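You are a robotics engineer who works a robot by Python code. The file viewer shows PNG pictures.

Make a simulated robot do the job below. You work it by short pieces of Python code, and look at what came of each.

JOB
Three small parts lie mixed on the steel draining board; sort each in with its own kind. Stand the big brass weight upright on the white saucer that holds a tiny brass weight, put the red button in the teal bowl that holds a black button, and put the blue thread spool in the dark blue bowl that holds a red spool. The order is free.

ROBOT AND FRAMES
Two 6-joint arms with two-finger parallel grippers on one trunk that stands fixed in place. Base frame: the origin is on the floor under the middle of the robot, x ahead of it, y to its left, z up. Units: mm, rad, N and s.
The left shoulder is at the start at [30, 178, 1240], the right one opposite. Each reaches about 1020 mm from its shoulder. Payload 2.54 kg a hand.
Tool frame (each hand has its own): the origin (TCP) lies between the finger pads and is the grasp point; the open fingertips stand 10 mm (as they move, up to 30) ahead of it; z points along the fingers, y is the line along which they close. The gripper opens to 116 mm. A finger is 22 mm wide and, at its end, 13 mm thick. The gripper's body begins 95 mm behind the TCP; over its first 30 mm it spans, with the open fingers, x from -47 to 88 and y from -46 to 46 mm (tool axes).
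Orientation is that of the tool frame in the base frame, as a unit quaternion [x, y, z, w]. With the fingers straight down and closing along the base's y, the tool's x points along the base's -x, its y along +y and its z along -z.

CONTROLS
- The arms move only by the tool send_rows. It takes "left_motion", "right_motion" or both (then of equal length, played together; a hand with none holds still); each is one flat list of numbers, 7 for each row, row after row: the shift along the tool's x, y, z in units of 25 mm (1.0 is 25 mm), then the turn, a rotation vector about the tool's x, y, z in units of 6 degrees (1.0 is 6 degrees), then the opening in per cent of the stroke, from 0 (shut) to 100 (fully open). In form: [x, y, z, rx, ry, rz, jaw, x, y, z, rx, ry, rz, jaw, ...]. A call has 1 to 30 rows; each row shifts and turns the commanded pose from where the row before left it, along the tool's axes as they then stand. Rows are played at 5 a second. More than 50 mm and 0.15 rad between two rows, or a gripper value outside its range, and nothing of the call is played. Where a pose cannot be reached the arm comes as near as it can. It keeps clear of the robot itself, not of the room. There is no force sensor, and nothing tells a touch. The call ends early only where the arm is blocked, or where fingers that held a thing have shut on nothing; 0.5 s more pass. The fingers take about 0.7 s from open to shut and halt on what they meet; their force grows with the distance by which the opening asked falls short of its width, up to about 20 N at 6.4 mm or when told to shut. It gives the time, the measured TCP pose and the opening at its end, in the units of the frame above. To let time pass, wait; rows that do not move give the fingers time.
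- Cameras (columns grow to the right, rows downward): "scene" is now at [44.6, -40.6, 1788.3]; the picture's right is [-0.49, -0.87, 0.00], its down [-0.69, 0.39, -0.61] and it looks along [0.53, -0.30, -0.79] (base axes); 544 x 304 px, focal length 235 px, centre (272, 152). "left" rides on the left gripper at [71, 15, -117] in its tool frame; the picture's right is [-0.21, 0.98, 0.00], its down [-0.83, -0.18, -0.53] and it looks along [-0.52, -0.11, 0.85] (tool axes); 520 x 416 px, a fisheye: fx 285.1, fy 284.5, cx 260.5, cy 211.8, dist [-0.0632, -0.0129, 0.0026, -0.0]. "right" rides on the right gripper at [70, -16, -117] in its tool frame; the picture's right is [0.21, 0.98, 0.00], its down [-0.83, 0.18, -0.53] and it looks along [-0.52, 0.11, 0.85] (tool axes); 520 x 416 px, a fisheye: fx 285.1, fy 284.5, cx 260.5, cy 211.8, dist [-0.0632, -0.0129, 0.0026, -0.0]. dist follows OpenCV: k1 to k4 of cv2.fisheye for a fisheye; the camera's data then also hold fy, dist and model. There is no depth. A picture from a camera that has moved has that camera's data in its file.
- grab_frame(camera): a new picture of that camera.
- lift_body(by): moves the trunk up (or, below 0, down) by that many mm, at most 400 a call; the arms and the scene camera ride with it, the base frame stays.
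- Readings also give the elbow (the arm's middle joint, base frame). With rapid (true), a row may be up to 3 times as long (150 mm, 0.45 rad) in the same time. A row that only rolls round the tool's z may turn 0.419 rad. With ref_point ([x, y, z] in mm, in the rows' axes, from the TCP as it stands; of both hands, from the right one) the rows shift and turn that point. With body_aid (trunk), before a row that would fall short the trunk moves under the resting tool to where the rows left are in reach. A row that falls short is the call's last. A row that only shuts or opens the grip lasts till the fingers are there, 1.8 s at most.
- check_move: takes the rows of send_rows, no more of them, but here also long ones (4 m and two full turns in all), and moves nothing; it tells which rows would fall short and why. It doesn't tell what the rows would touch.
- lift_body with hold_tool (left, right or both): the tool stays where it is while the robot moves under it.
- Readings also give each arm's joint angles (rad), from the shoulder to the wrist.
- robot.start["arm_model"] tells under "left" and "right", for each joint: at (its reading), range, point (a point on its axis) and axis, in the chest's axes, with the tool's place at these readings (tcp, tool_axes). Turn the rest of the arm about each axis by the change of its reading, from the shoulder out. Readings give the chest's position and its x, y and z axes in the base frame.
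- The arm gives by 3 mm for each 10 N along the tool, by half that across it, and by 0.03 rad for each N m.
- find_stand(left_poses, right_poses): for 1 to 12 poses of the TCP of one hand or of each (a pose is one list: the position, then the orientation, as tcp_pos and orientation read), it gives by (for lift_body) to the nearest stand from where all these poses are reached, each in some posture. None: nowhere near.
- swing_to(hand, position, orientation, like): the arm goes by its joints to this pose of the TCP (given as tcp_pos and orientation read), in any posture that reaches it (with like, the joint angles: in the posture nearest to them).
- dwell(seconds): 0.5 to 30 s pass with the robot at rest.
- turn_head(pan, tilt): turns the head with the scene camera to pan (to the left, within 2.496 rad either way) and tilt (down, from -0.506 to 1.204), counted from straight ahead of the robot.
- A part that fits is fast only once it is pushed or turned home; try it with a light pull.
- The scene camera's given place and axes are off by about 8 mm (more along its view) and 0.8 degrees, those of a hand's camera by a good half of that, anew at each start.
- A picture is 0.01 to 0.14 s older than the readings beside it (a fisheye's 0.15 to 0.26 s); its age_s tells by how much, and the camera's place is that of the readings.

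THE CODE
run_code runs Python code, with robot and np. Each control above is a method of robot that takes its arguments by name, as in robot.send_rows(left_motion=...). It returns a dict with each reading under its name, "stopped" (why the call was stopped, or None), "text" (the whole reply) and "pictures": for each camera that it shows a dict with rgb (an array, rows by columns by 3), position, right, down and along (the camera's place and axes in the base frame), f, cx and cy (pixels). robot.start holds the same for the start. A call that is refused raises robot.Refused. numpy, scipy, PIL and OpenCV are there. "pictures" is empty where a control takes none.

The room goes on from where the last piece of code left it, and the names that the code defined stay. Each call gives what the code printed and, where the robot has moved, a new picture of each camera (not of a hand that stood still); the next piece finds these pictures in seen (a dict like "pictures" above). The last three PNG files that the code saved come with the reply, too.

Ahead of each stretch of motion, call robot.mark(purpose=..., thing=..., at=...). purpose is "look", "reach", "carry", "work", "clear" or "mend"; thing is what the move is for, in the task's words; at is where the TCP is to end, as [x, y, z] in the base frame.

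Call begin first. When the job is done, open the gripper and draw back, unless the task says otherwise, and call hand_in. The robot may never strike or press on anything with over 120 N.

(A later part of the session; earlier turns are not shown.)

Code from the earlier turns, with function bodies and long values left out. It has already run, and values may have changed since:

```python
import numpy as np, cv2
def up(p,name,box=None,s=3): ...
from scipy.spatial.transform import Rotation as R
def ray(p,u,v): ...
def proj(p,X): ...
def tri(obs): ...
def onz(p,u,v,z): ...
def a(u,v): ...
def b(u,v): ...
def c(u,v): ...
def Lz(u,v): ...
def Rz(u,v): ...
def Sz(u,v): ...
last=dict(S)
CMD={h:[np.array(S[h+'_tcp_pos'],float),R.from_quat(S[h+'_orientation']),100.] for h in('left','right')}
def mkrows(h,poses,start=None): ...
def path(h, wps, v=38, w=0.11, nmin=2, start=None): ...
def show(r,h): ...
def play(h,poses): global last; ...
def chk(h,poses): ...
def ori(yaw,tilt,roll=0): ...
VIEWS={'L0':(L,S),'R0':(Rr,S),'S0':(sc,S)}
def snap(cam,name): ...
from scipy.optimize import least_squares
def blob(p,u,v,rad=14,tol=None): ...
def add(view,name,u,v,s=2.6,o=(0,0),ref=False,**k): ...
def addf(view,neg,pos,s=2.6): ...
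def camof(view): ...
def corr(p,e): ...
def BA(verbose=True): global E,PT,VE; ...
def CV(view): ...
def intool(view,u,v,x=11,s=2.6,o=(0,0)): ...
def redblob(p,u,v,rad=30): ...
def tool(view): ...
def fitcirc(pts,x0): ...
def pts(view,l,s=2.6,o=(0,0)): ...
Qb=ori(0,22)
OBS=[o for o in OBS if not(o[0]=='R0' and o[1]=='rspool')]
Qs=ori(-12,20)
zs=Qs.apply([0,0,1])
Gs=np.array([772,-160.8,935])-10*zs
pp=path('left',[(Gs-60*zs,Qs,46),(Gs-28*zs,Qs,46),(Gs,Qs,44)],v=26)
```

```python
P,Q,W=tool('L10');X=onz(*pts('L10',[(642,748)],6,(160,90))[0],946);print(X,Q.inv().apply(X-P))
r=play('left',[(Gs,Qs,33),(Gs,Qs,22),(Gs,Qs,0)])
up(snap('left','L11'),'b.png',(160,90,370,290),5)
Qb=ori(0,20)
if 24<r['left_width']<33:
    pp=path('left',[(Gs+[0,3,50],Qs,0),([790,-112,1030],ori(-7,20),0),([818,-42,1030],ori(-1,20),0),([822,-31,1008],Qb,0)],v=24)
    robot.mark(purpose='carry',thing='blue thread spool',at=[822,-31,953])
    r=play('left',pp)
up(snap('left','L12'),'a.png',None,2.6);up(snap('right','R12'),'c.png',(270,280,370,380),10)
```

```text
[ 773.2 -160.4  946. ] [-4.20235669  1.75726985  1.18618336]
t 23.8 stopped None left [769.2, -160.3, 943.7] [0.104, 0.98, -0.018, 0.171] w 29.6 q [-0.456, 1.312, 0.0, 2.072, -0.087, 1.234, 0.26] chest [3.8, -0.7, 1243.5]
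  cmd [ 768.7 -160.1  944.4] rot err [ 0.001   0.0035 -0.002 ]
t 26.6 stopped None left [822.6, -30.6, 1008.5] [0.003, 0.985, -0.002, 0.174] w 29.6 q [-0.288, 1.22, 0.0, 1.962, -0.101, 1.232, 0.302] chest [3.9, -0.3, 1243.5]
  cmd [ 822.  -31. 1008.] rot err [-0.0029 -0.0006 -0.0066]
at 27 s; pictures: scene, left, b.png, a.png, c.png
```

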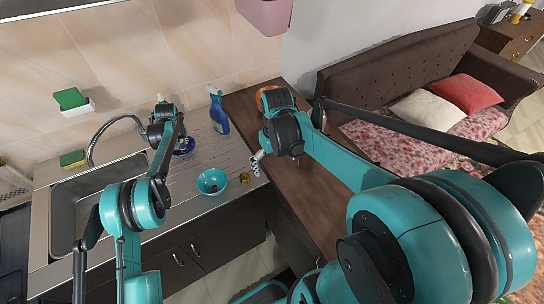

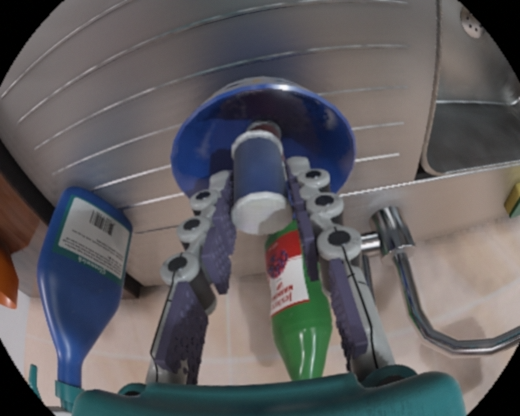

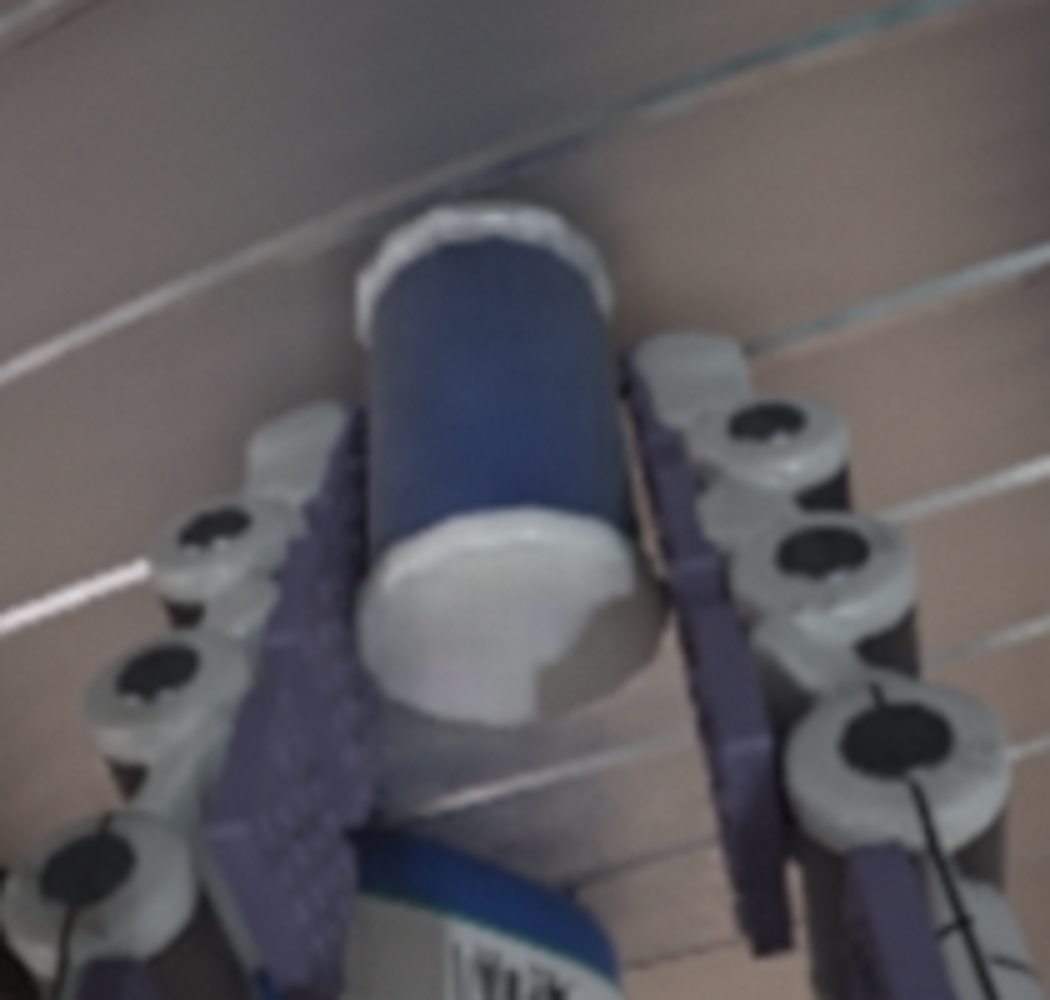

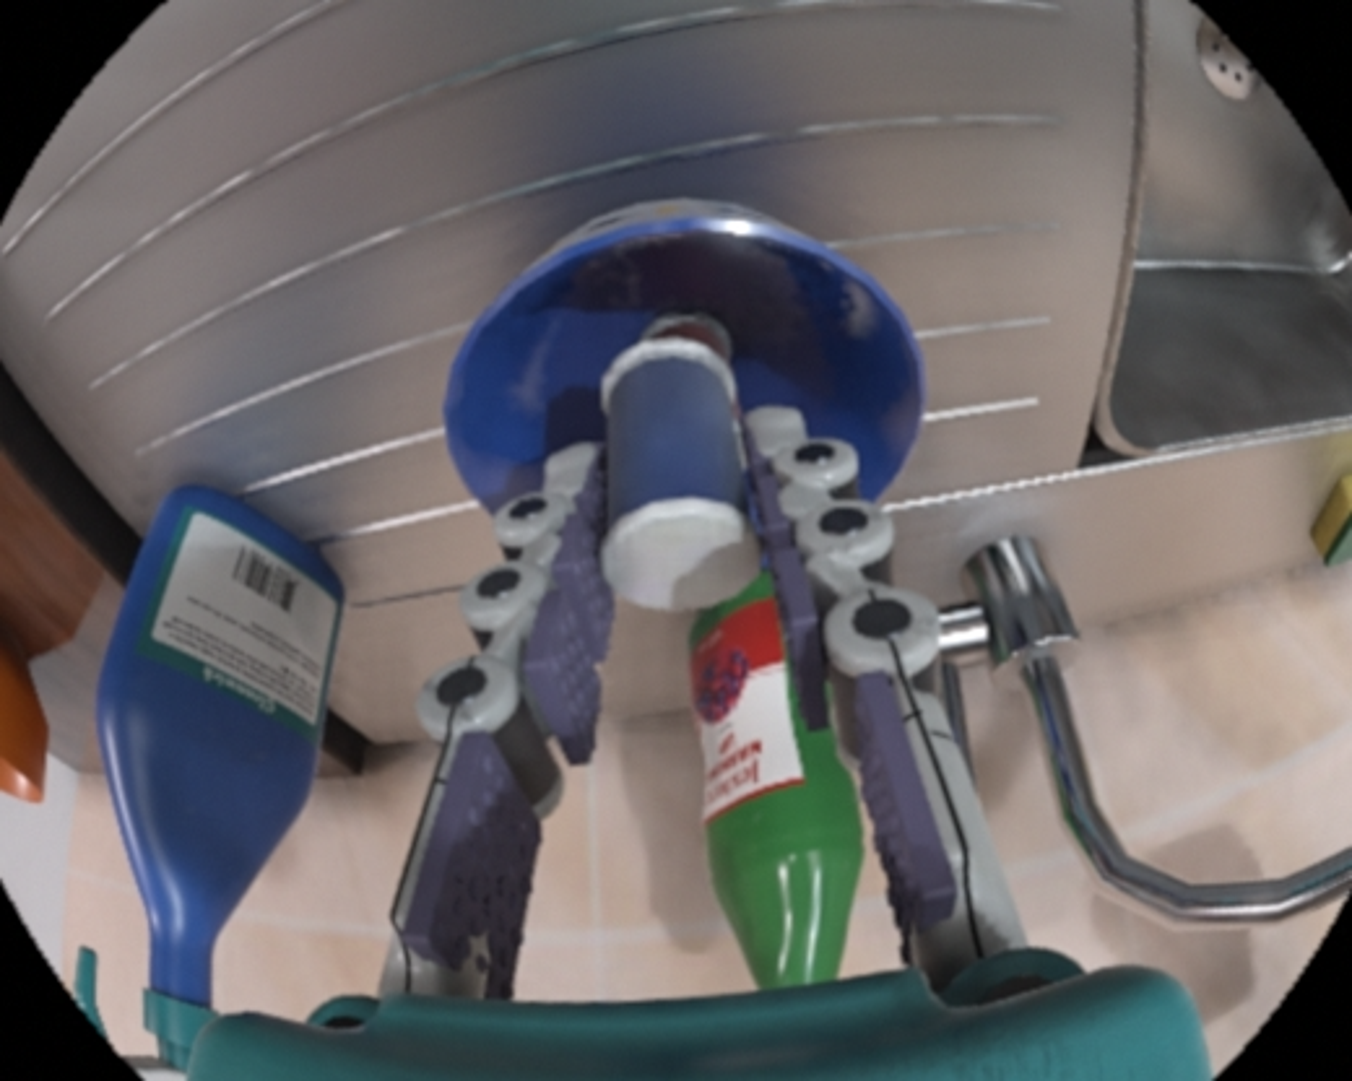

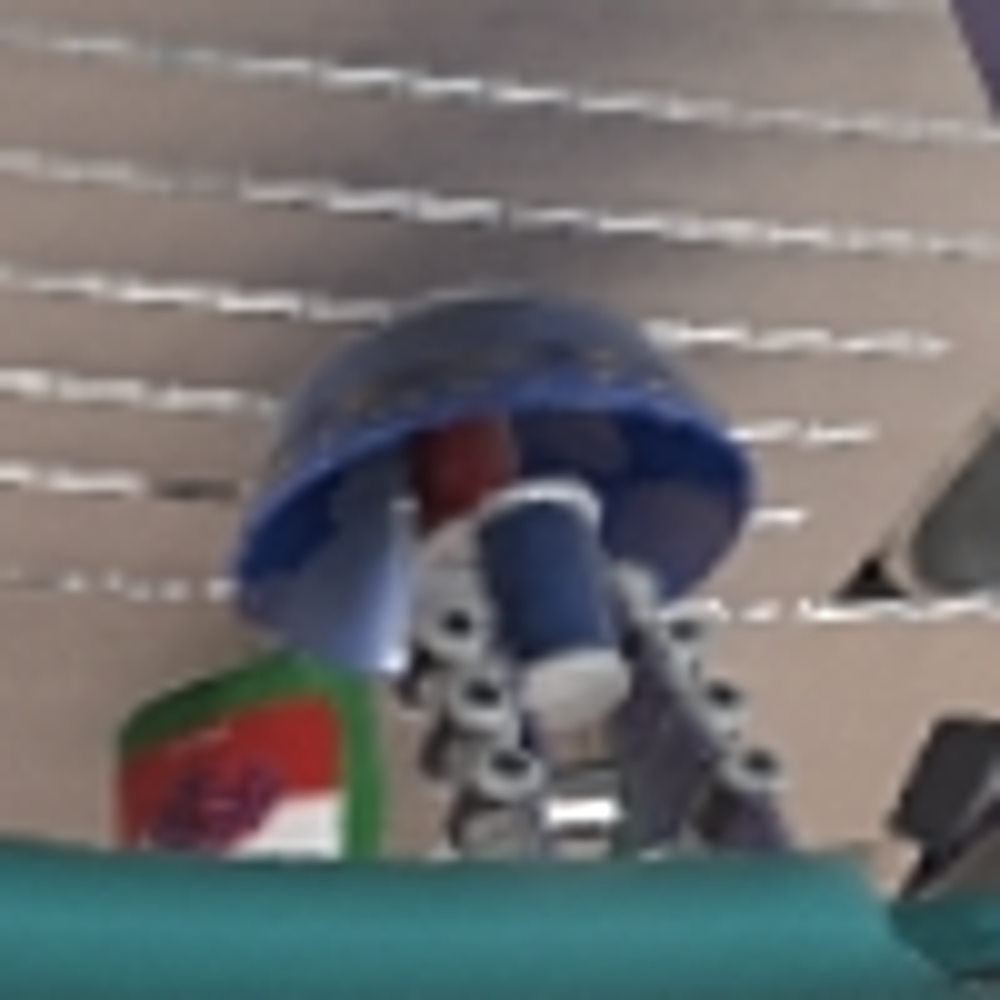

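```python
P,Q,W=tool('L12');zb=P[2]-44
print(P,'red base',[onz(*q,905) for q in pts('L12',[(685,314),(733,345)])],'blue base',[onz(*q,zb) for q in pts('L12',[(601,392),(668,337),(736,378)])])
robot.mark(purpose='carry',thing='blue thread spool',at=[821,-30.5,954])
r=play('left',path('left',[([819.5,-30.5,995],Qb,0),([820.5,-30.5,954],Qb,0)],v=13))
up(snap('left','L13'),'a.png',(130,60,400,300),5);up(snap('right','R13'),'b.png',(270,280,370,380),10);up(snap('scene','S13'),'c.png',(150,110,230,180),12)
print(tool('L13')[0])
```

```text
[ 822.00355264  -31.08097783 1009.93733013] red base [array([844.5, -27. , 905. ]), array([860. , -14.7, 905. ])] blue base [array([818.9, -45.3, 965.9]), array([808. , -27.7, 965.9]), array([822.9, -15.6, 965.9])]
t 28.5 stopped None left [818.9, -29.2, 953.0] [0.003, 0.985, 0.0, 0.172] w 29.6 q [-0.286, 1.309, 0.0, 2.039, -0.101, 1.236, 0.3] chest [3.4, -0.2, 1243.6]
  cmd [820.5 -30.5 954. ] rot err [ 0.001   0.0033 -0.0059]
[820.96709616 -28.32535038 954.77441862]
at 29 s; pictures: scene, left, a.png, b.png, c.png
```

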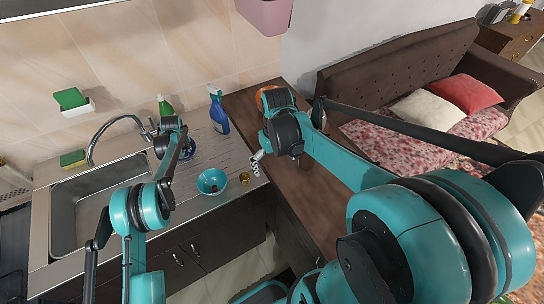

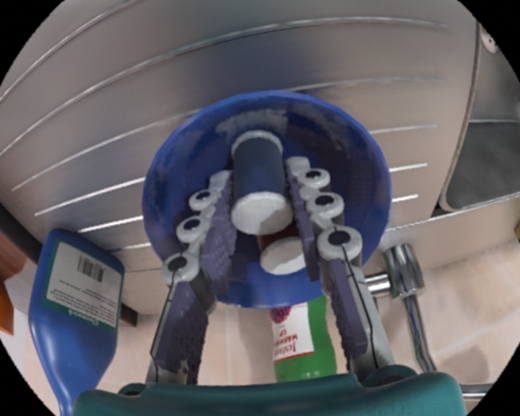

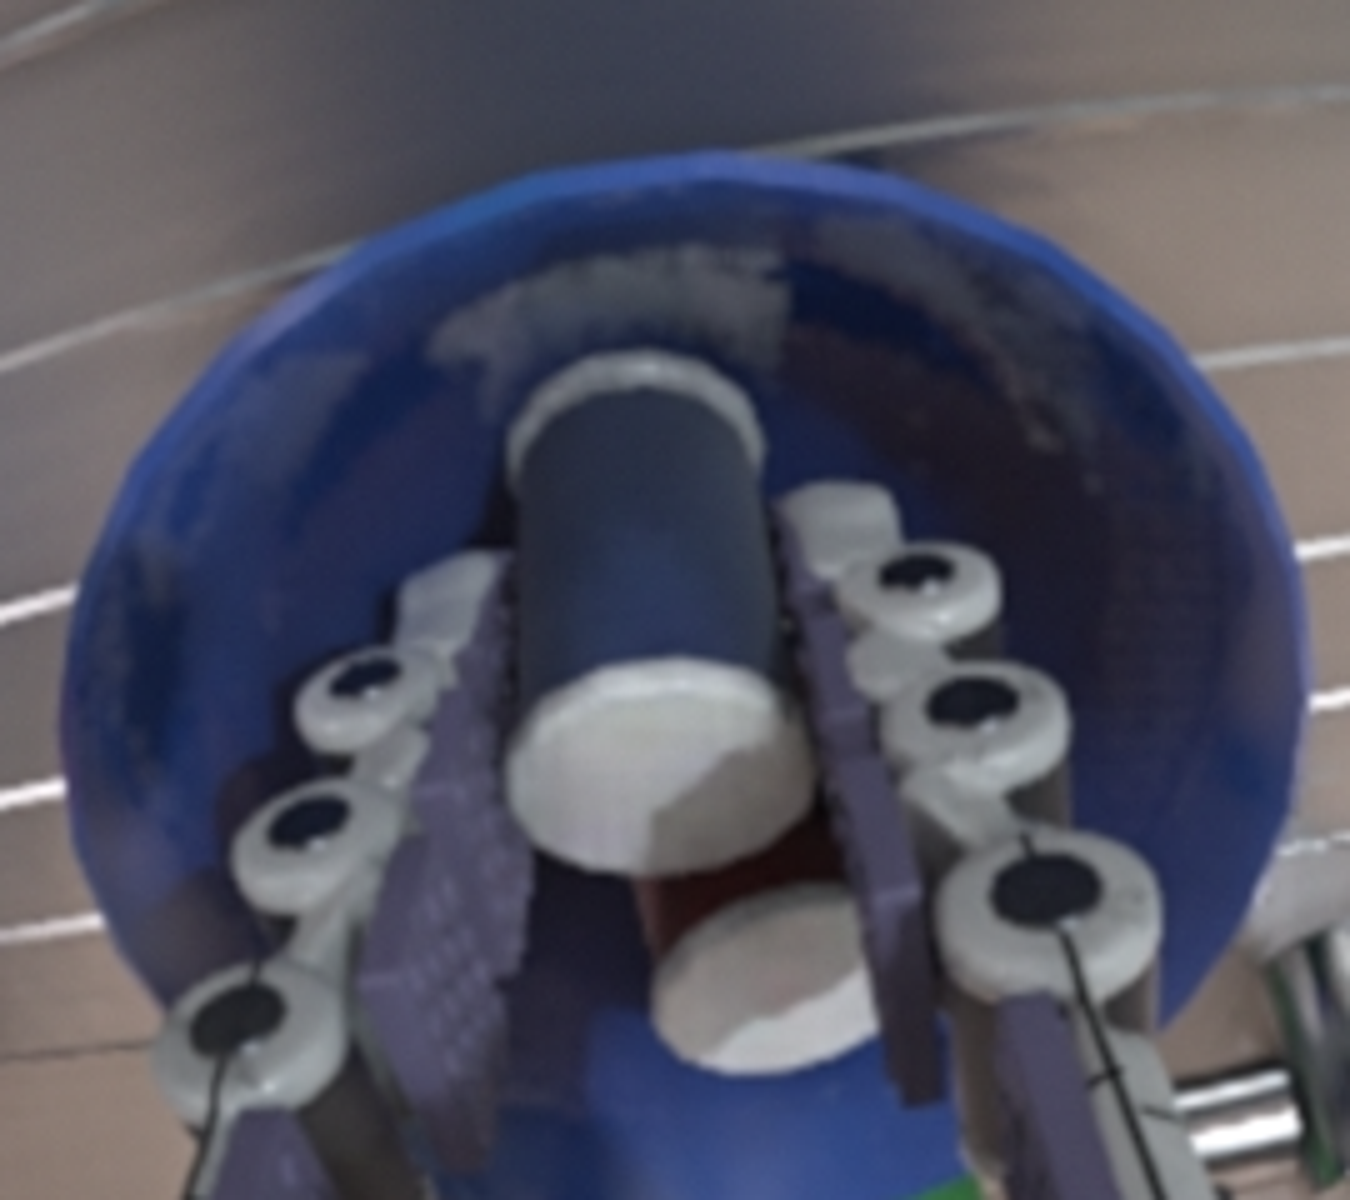

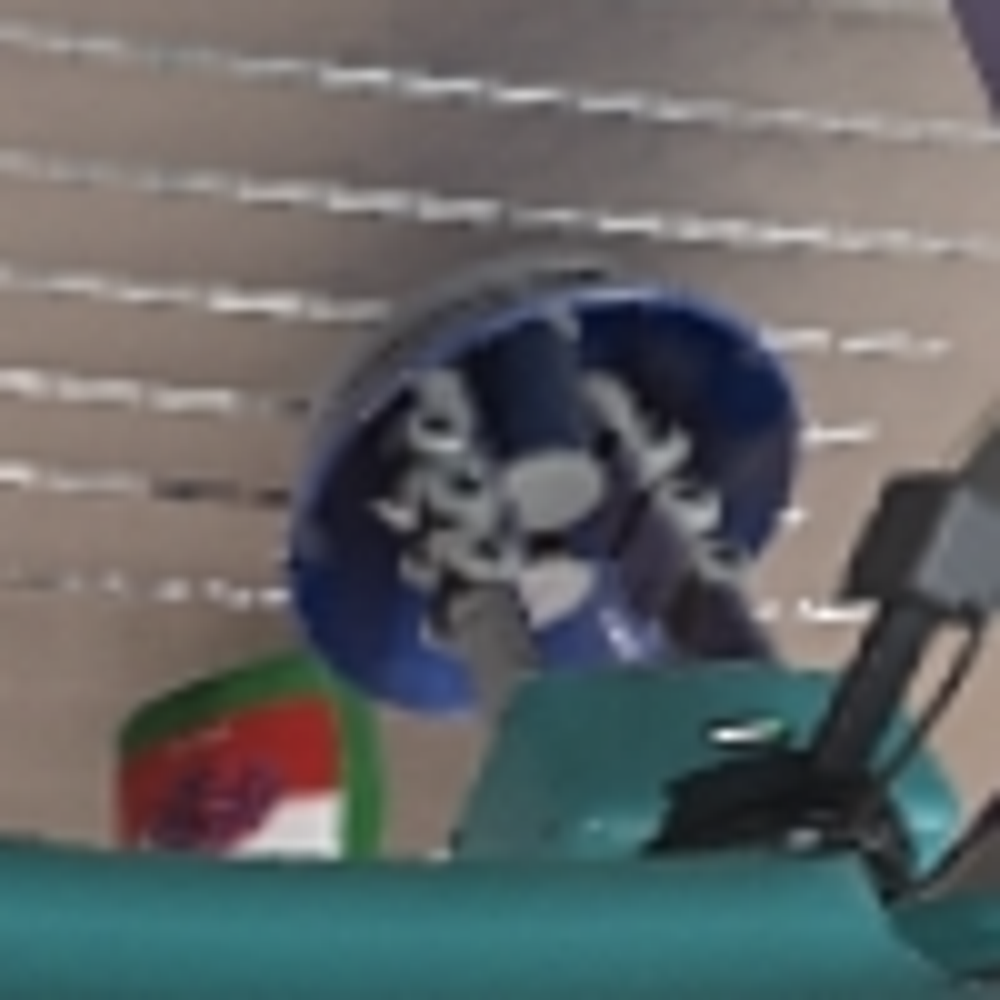

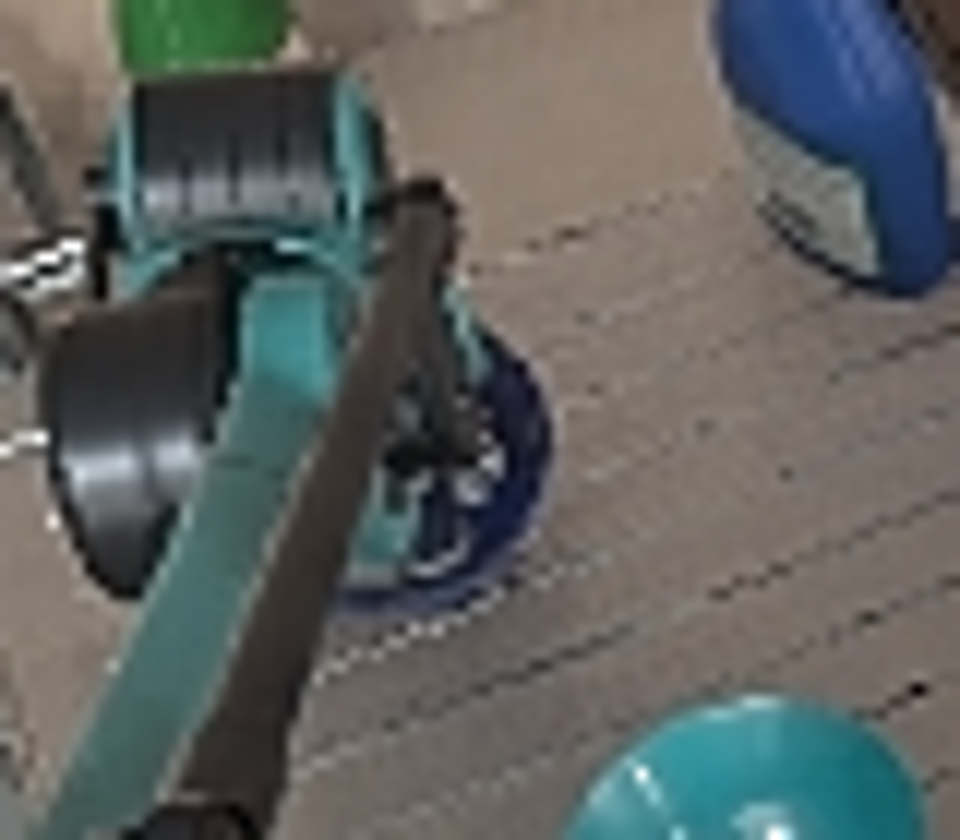

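```python
def circ(x,rad,n=120):
    a=np.linspace(0,2*np.pi,n);return x[:3]+R.from_rotvec([x[3],x[4],0],degrees=True).apply(np.c_[rad*np.cos(a),rad*np.sin(a),0*a])
def fittilt(pp,x0,rad):
    def res(x):
        n=R.from_rotvec([x[3],x[4],0],degrees=True).apply([0,0,1]);out=[]
        for p,u,v in pp:
            o,d=ray(p,u,v);t=((x[:3]-o)@n)/(d@n);out.append((np.linalg.norm(o+d*t-x[:3])-rad)*285/t)
        return out
    s=least_squares(res,x0);return s.x.round(1),s.fun.round(1)
rim=pts('L13',[(58,720),(130,470),(350,248),(715,150),(1000,222),(1245,440),(1310,670),(1250,910),(1170,1025),(110,935)],5,(130,60))+pts('L13',[(262,308)],1)+pts('R13',[(290,560),(440,716),(803,460),(640,284),(420,345),(750,325)],10,(270,280))
print(fittilt(rim,[845,-30,955,0,-10],62))
print('before',fittilt(pts('L12',[(443,415),(927,395),(700,217),(520,280),(860,275),(890,495)])+pts('R12',[(232,590),(757,490),(560,375),(700,590)],10,(270,280)),[845,-30,955,0,0],62))
print('red top',tri(pts('L13',[(785,980)],5,(130,60))+pts('R13',[(538,594)],10,(270,280))))
print('blue top',tri(pts('L13',[(660,770)],5,(130,60))+pts('R13',[(552,490)],10,(270,280))))
print('red',fittilt(pts('L13',[(651,1000),(760,1075),(860,1045),(820,883),(700,925)],5,(130,60))+pts('R13',[(595,580),(540,627),(560,560)],10,(270,280)),[850,-20,960,0,0],15))
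print('blue',fittilt(pts('L13',[(507,780),(665,875),(814,765),(680,665),(560,700),(770,840)],5,(130,60))+pts('R13',[(602,480),(545,531),(560,450)],10,(270,280)),[824,-30,956,0,0],15))
up(VIEWS['L13'][0],'a.png',None,2.6)
```

```text
(array([825.8, -25.7, 960.9,  -3. , -20.7]), array([ 0.3, -0.8, -0.2,  0.6, -0.6,  0.4,  0.4, -0.1,  0. ,  0.7, -0.3,
       -0.2,  0.1, -0.3,  0.4,  1.4, -0.3]))
before (array([848.2, -30.6, 957.6,  -1.2,  -5.1]), array([ 1. ,  1.7,  0.1, -0.8, -0.7, -0.5, -0.2,  0. ,  1.5, -0.6]))
red top (array([849.6, -21.3, 966.9]), [0.7, 0.7])
blue top (array([820.5, -28.3, 957.6]), [0.1, 0.1])
red (array([852.4, -21.2, 965.5,  -8.2, -12.5]), array([ 0.2, -0. ,  0. ,  0.4, -0.1,  0.4, -0.2, -1.6]))
blue (array([826.3, -29. , 954.6,  -1.7,  -5.6]), array([ 0.2, -0.2, -0.2,  0.2, -0.4,  0.2,  0. ,  0.3,  0.3]))
at 29 s; pictures: a.png
```

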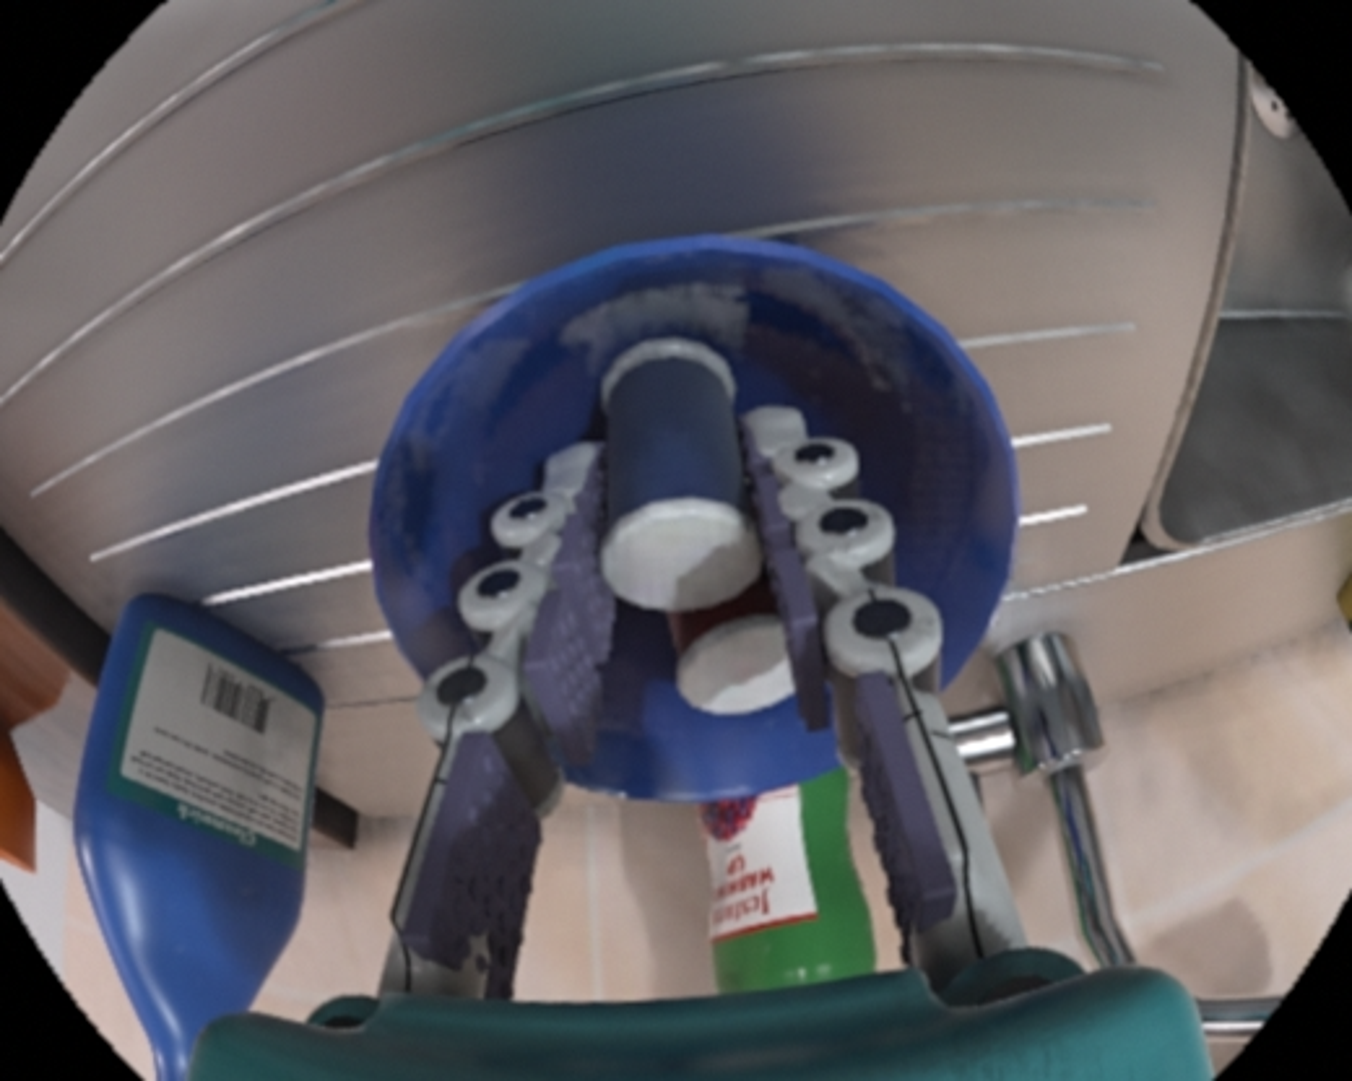

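```python
robot.mark(purpose='mend',thing='blue thread spool',at=[823.5,-30.5,961])
r=play('left',[([820.5+3*k/7,-30.5,954+k],Qb,0) for k in range(1,8)])
up(snap('left','L14'),'a.png',(130,60,400,320),4.5);up(snap('right','R14'),'b.png',(270,280,370,380),10);up(snap('scene','S14'),'c.png',(150,110,230,180),12)
print(tool('L14')[0])
```

```text
t 30.2 stopped None left [822.3, -30.8, 960.0] [0.002, 0.985, -0.002, 0.174] w 29.6 q [-0.286, 1.307, 0.0, 2.019, -0.099, 1.234, 0.3] chest [3.9, -0.3, 1243.5]
  cmd [823.5 -30.5 961. ] rot err [-0.0032 -0.0006 -0.0046]
[824.00020274 -31.47116835 960.37716323]
at 30 s; pictures: scene, left, a.png, b.png, c.png
```

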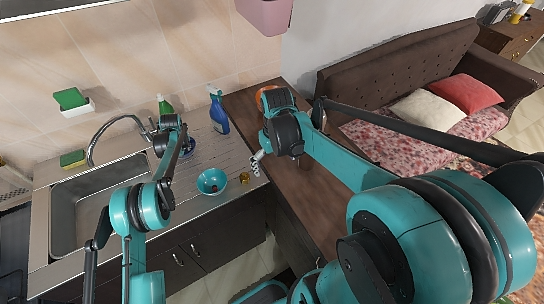

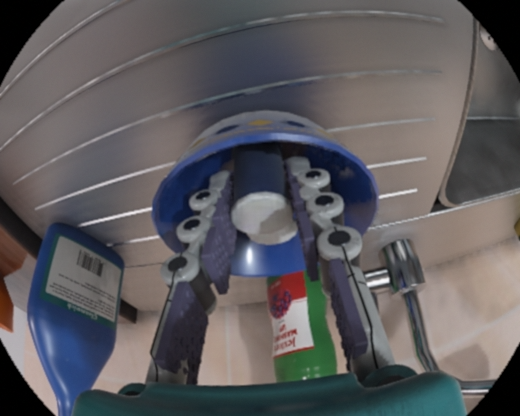

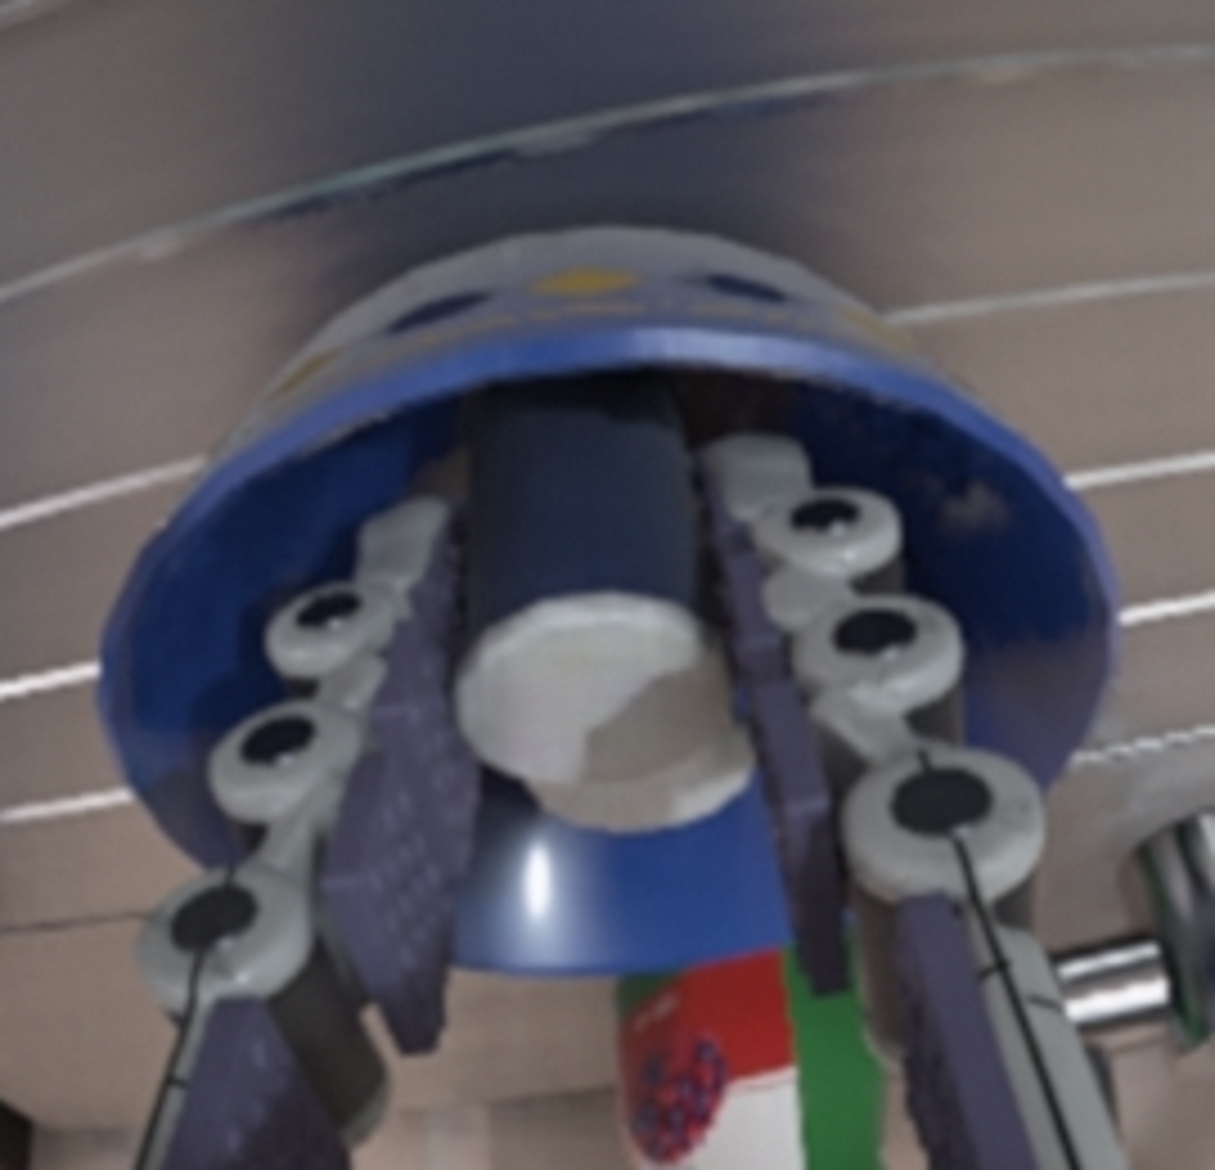

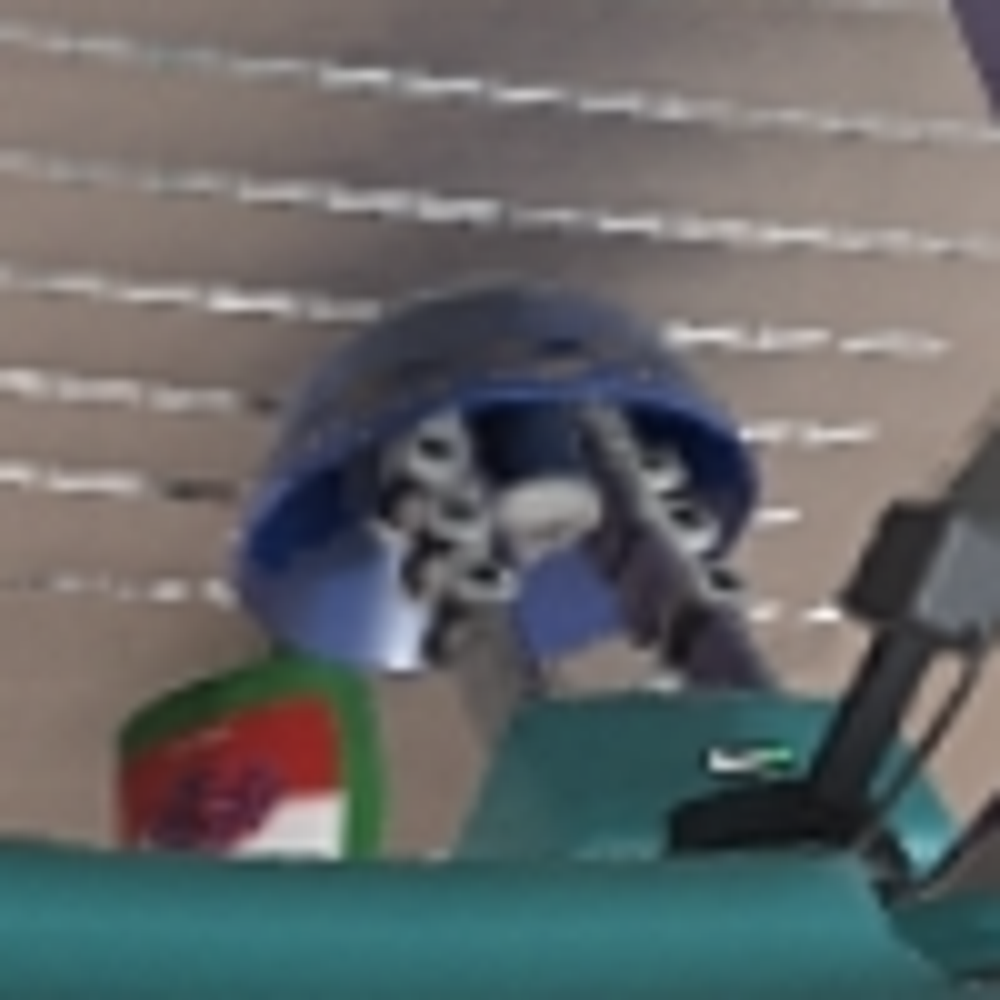

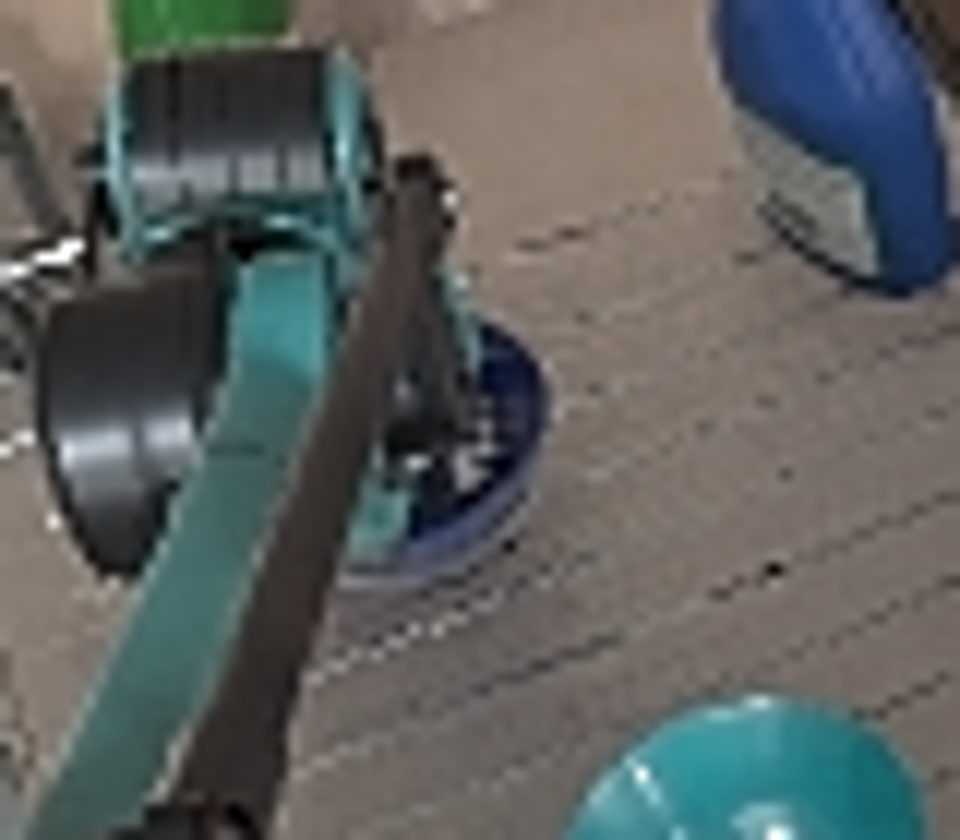

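```python
robot.mark(purpose='clear',thing='blue thread spool',at=[823.5,-30.5,961])
r=play('left',[([823.5,-30.5,961],Qb,j) for j in (20,24,28,33)])
up(snap('left','L15'),'a.png',(130,60,400,320),4.5);up(snap('right','R15'),'b.png',(270,280,370,380),10)
```

```text
t 31.5 stopped None left [822.0, -30.5, 960.4] [0.002, 0.985, -0.001, 0.173] w 38.1 q [-0.286, 1.306, 0.0, 2.019, -0.101, 1.236, 0.3] chest [3.9, -0.2, 1243.5]
  cmd [823.5 -30.5 961. ] rot err [-0.0013  0.0013 -0.0043]
at 32 s; pictures: scene, left, a.png, b.png
```

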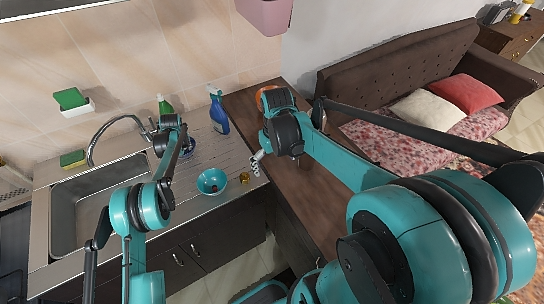

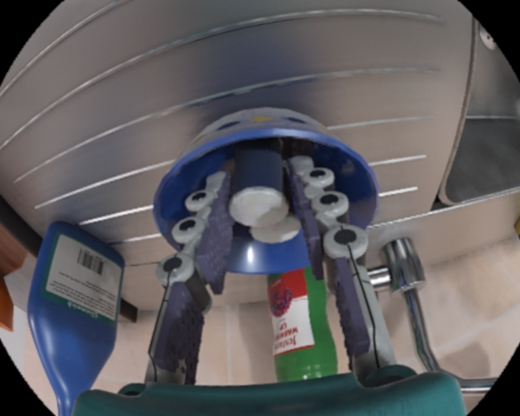

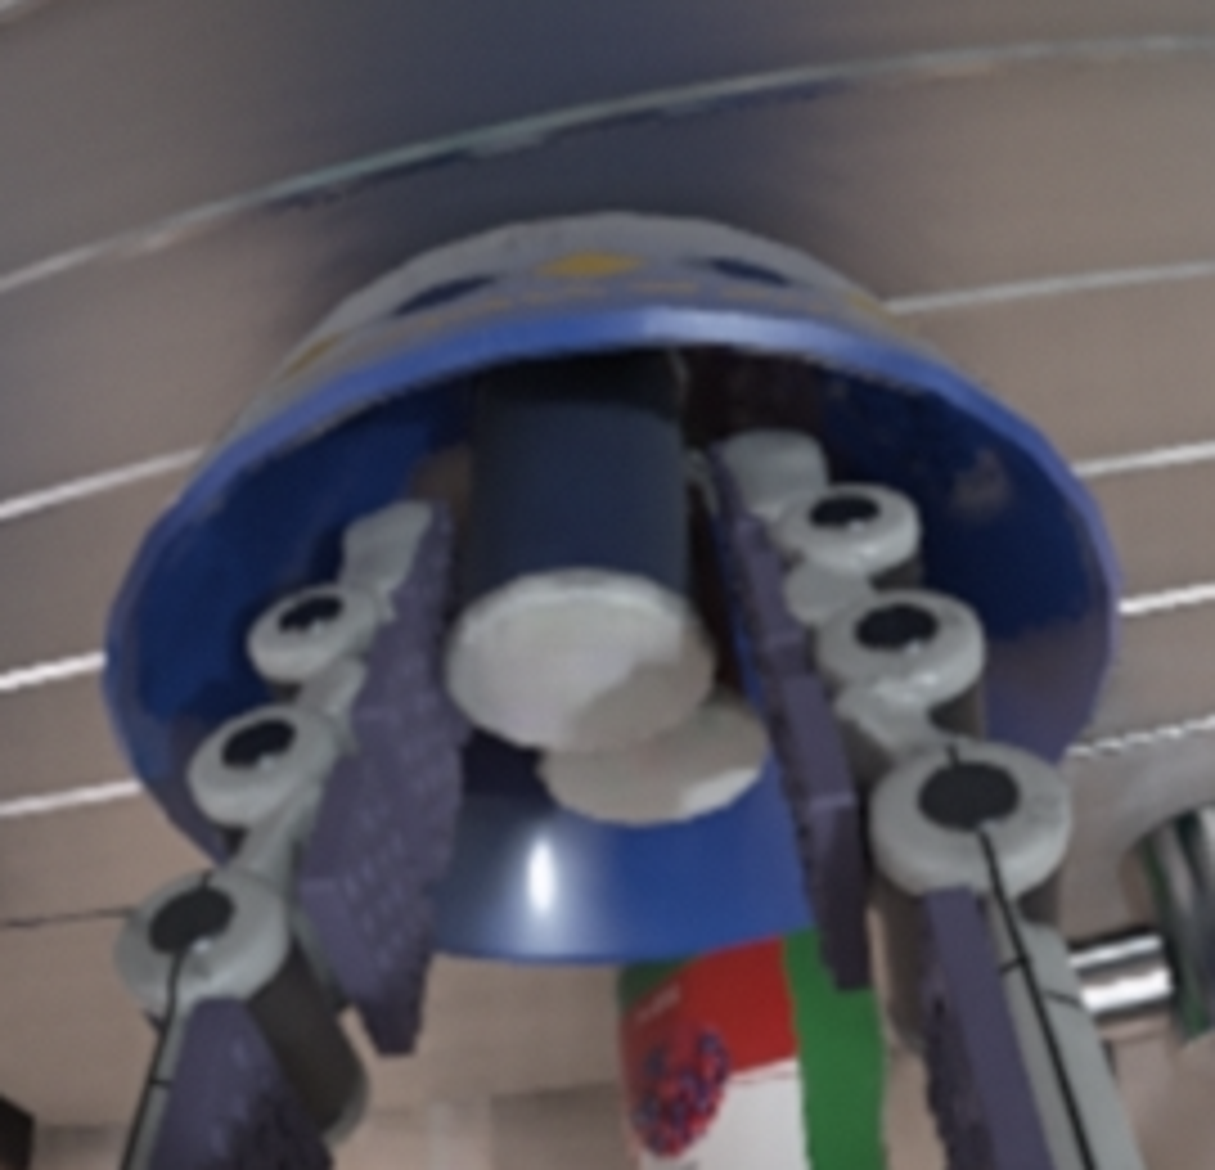

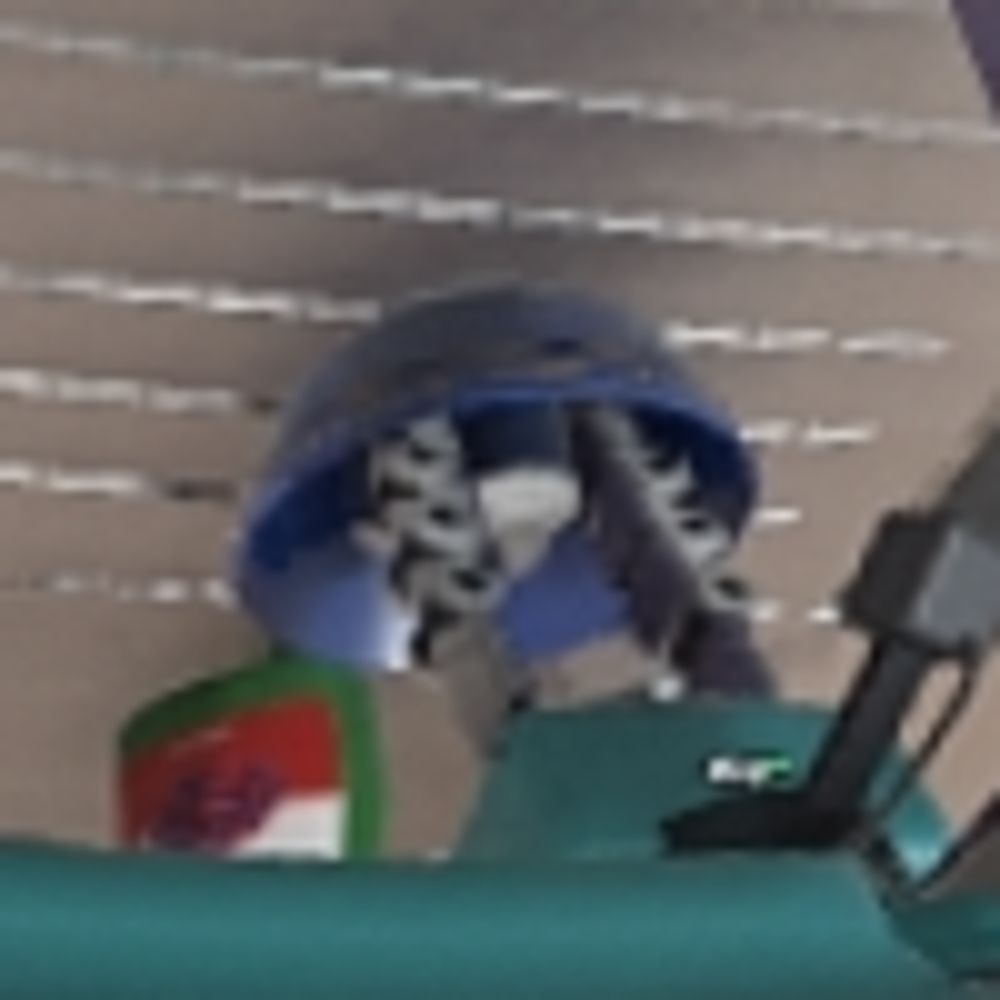

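```python
pp=path('left',[([818,-31,990],Qb,38),([803,-29,1035],Qb,48),([640,70,1170],ori(-55,22),100)],v=36)
chk('left',pp)
robot.mark(purpose='clear',thing='blue thread spool',at=[640,70,1170])
r=play('left',pp)
up(snap('left','L16'),'a.png',None,2.6);up(snap('right','R16'),'b.png',(270,280,370,380),10);up(snap('scene','S16'),'c.png',(140,70,360,220),6)
```

```text
every row is in reach
t 34.6 stopped None left [638.7, 70.3, 1168.5] [0.453, 0.871, -0.088, 0.17] w 116.3 q [-0.059, 0.49, 0.0, 2.072, 0.307, 1.332, -0.937] chest [3.7, 0.3, 1241.9]
  cmd [ 640.   70. 1170.] rot err [-0.0005 -0.0013  0.0009]
at 35 s; pictures: scene, left, a.png, b.png, c.png
```

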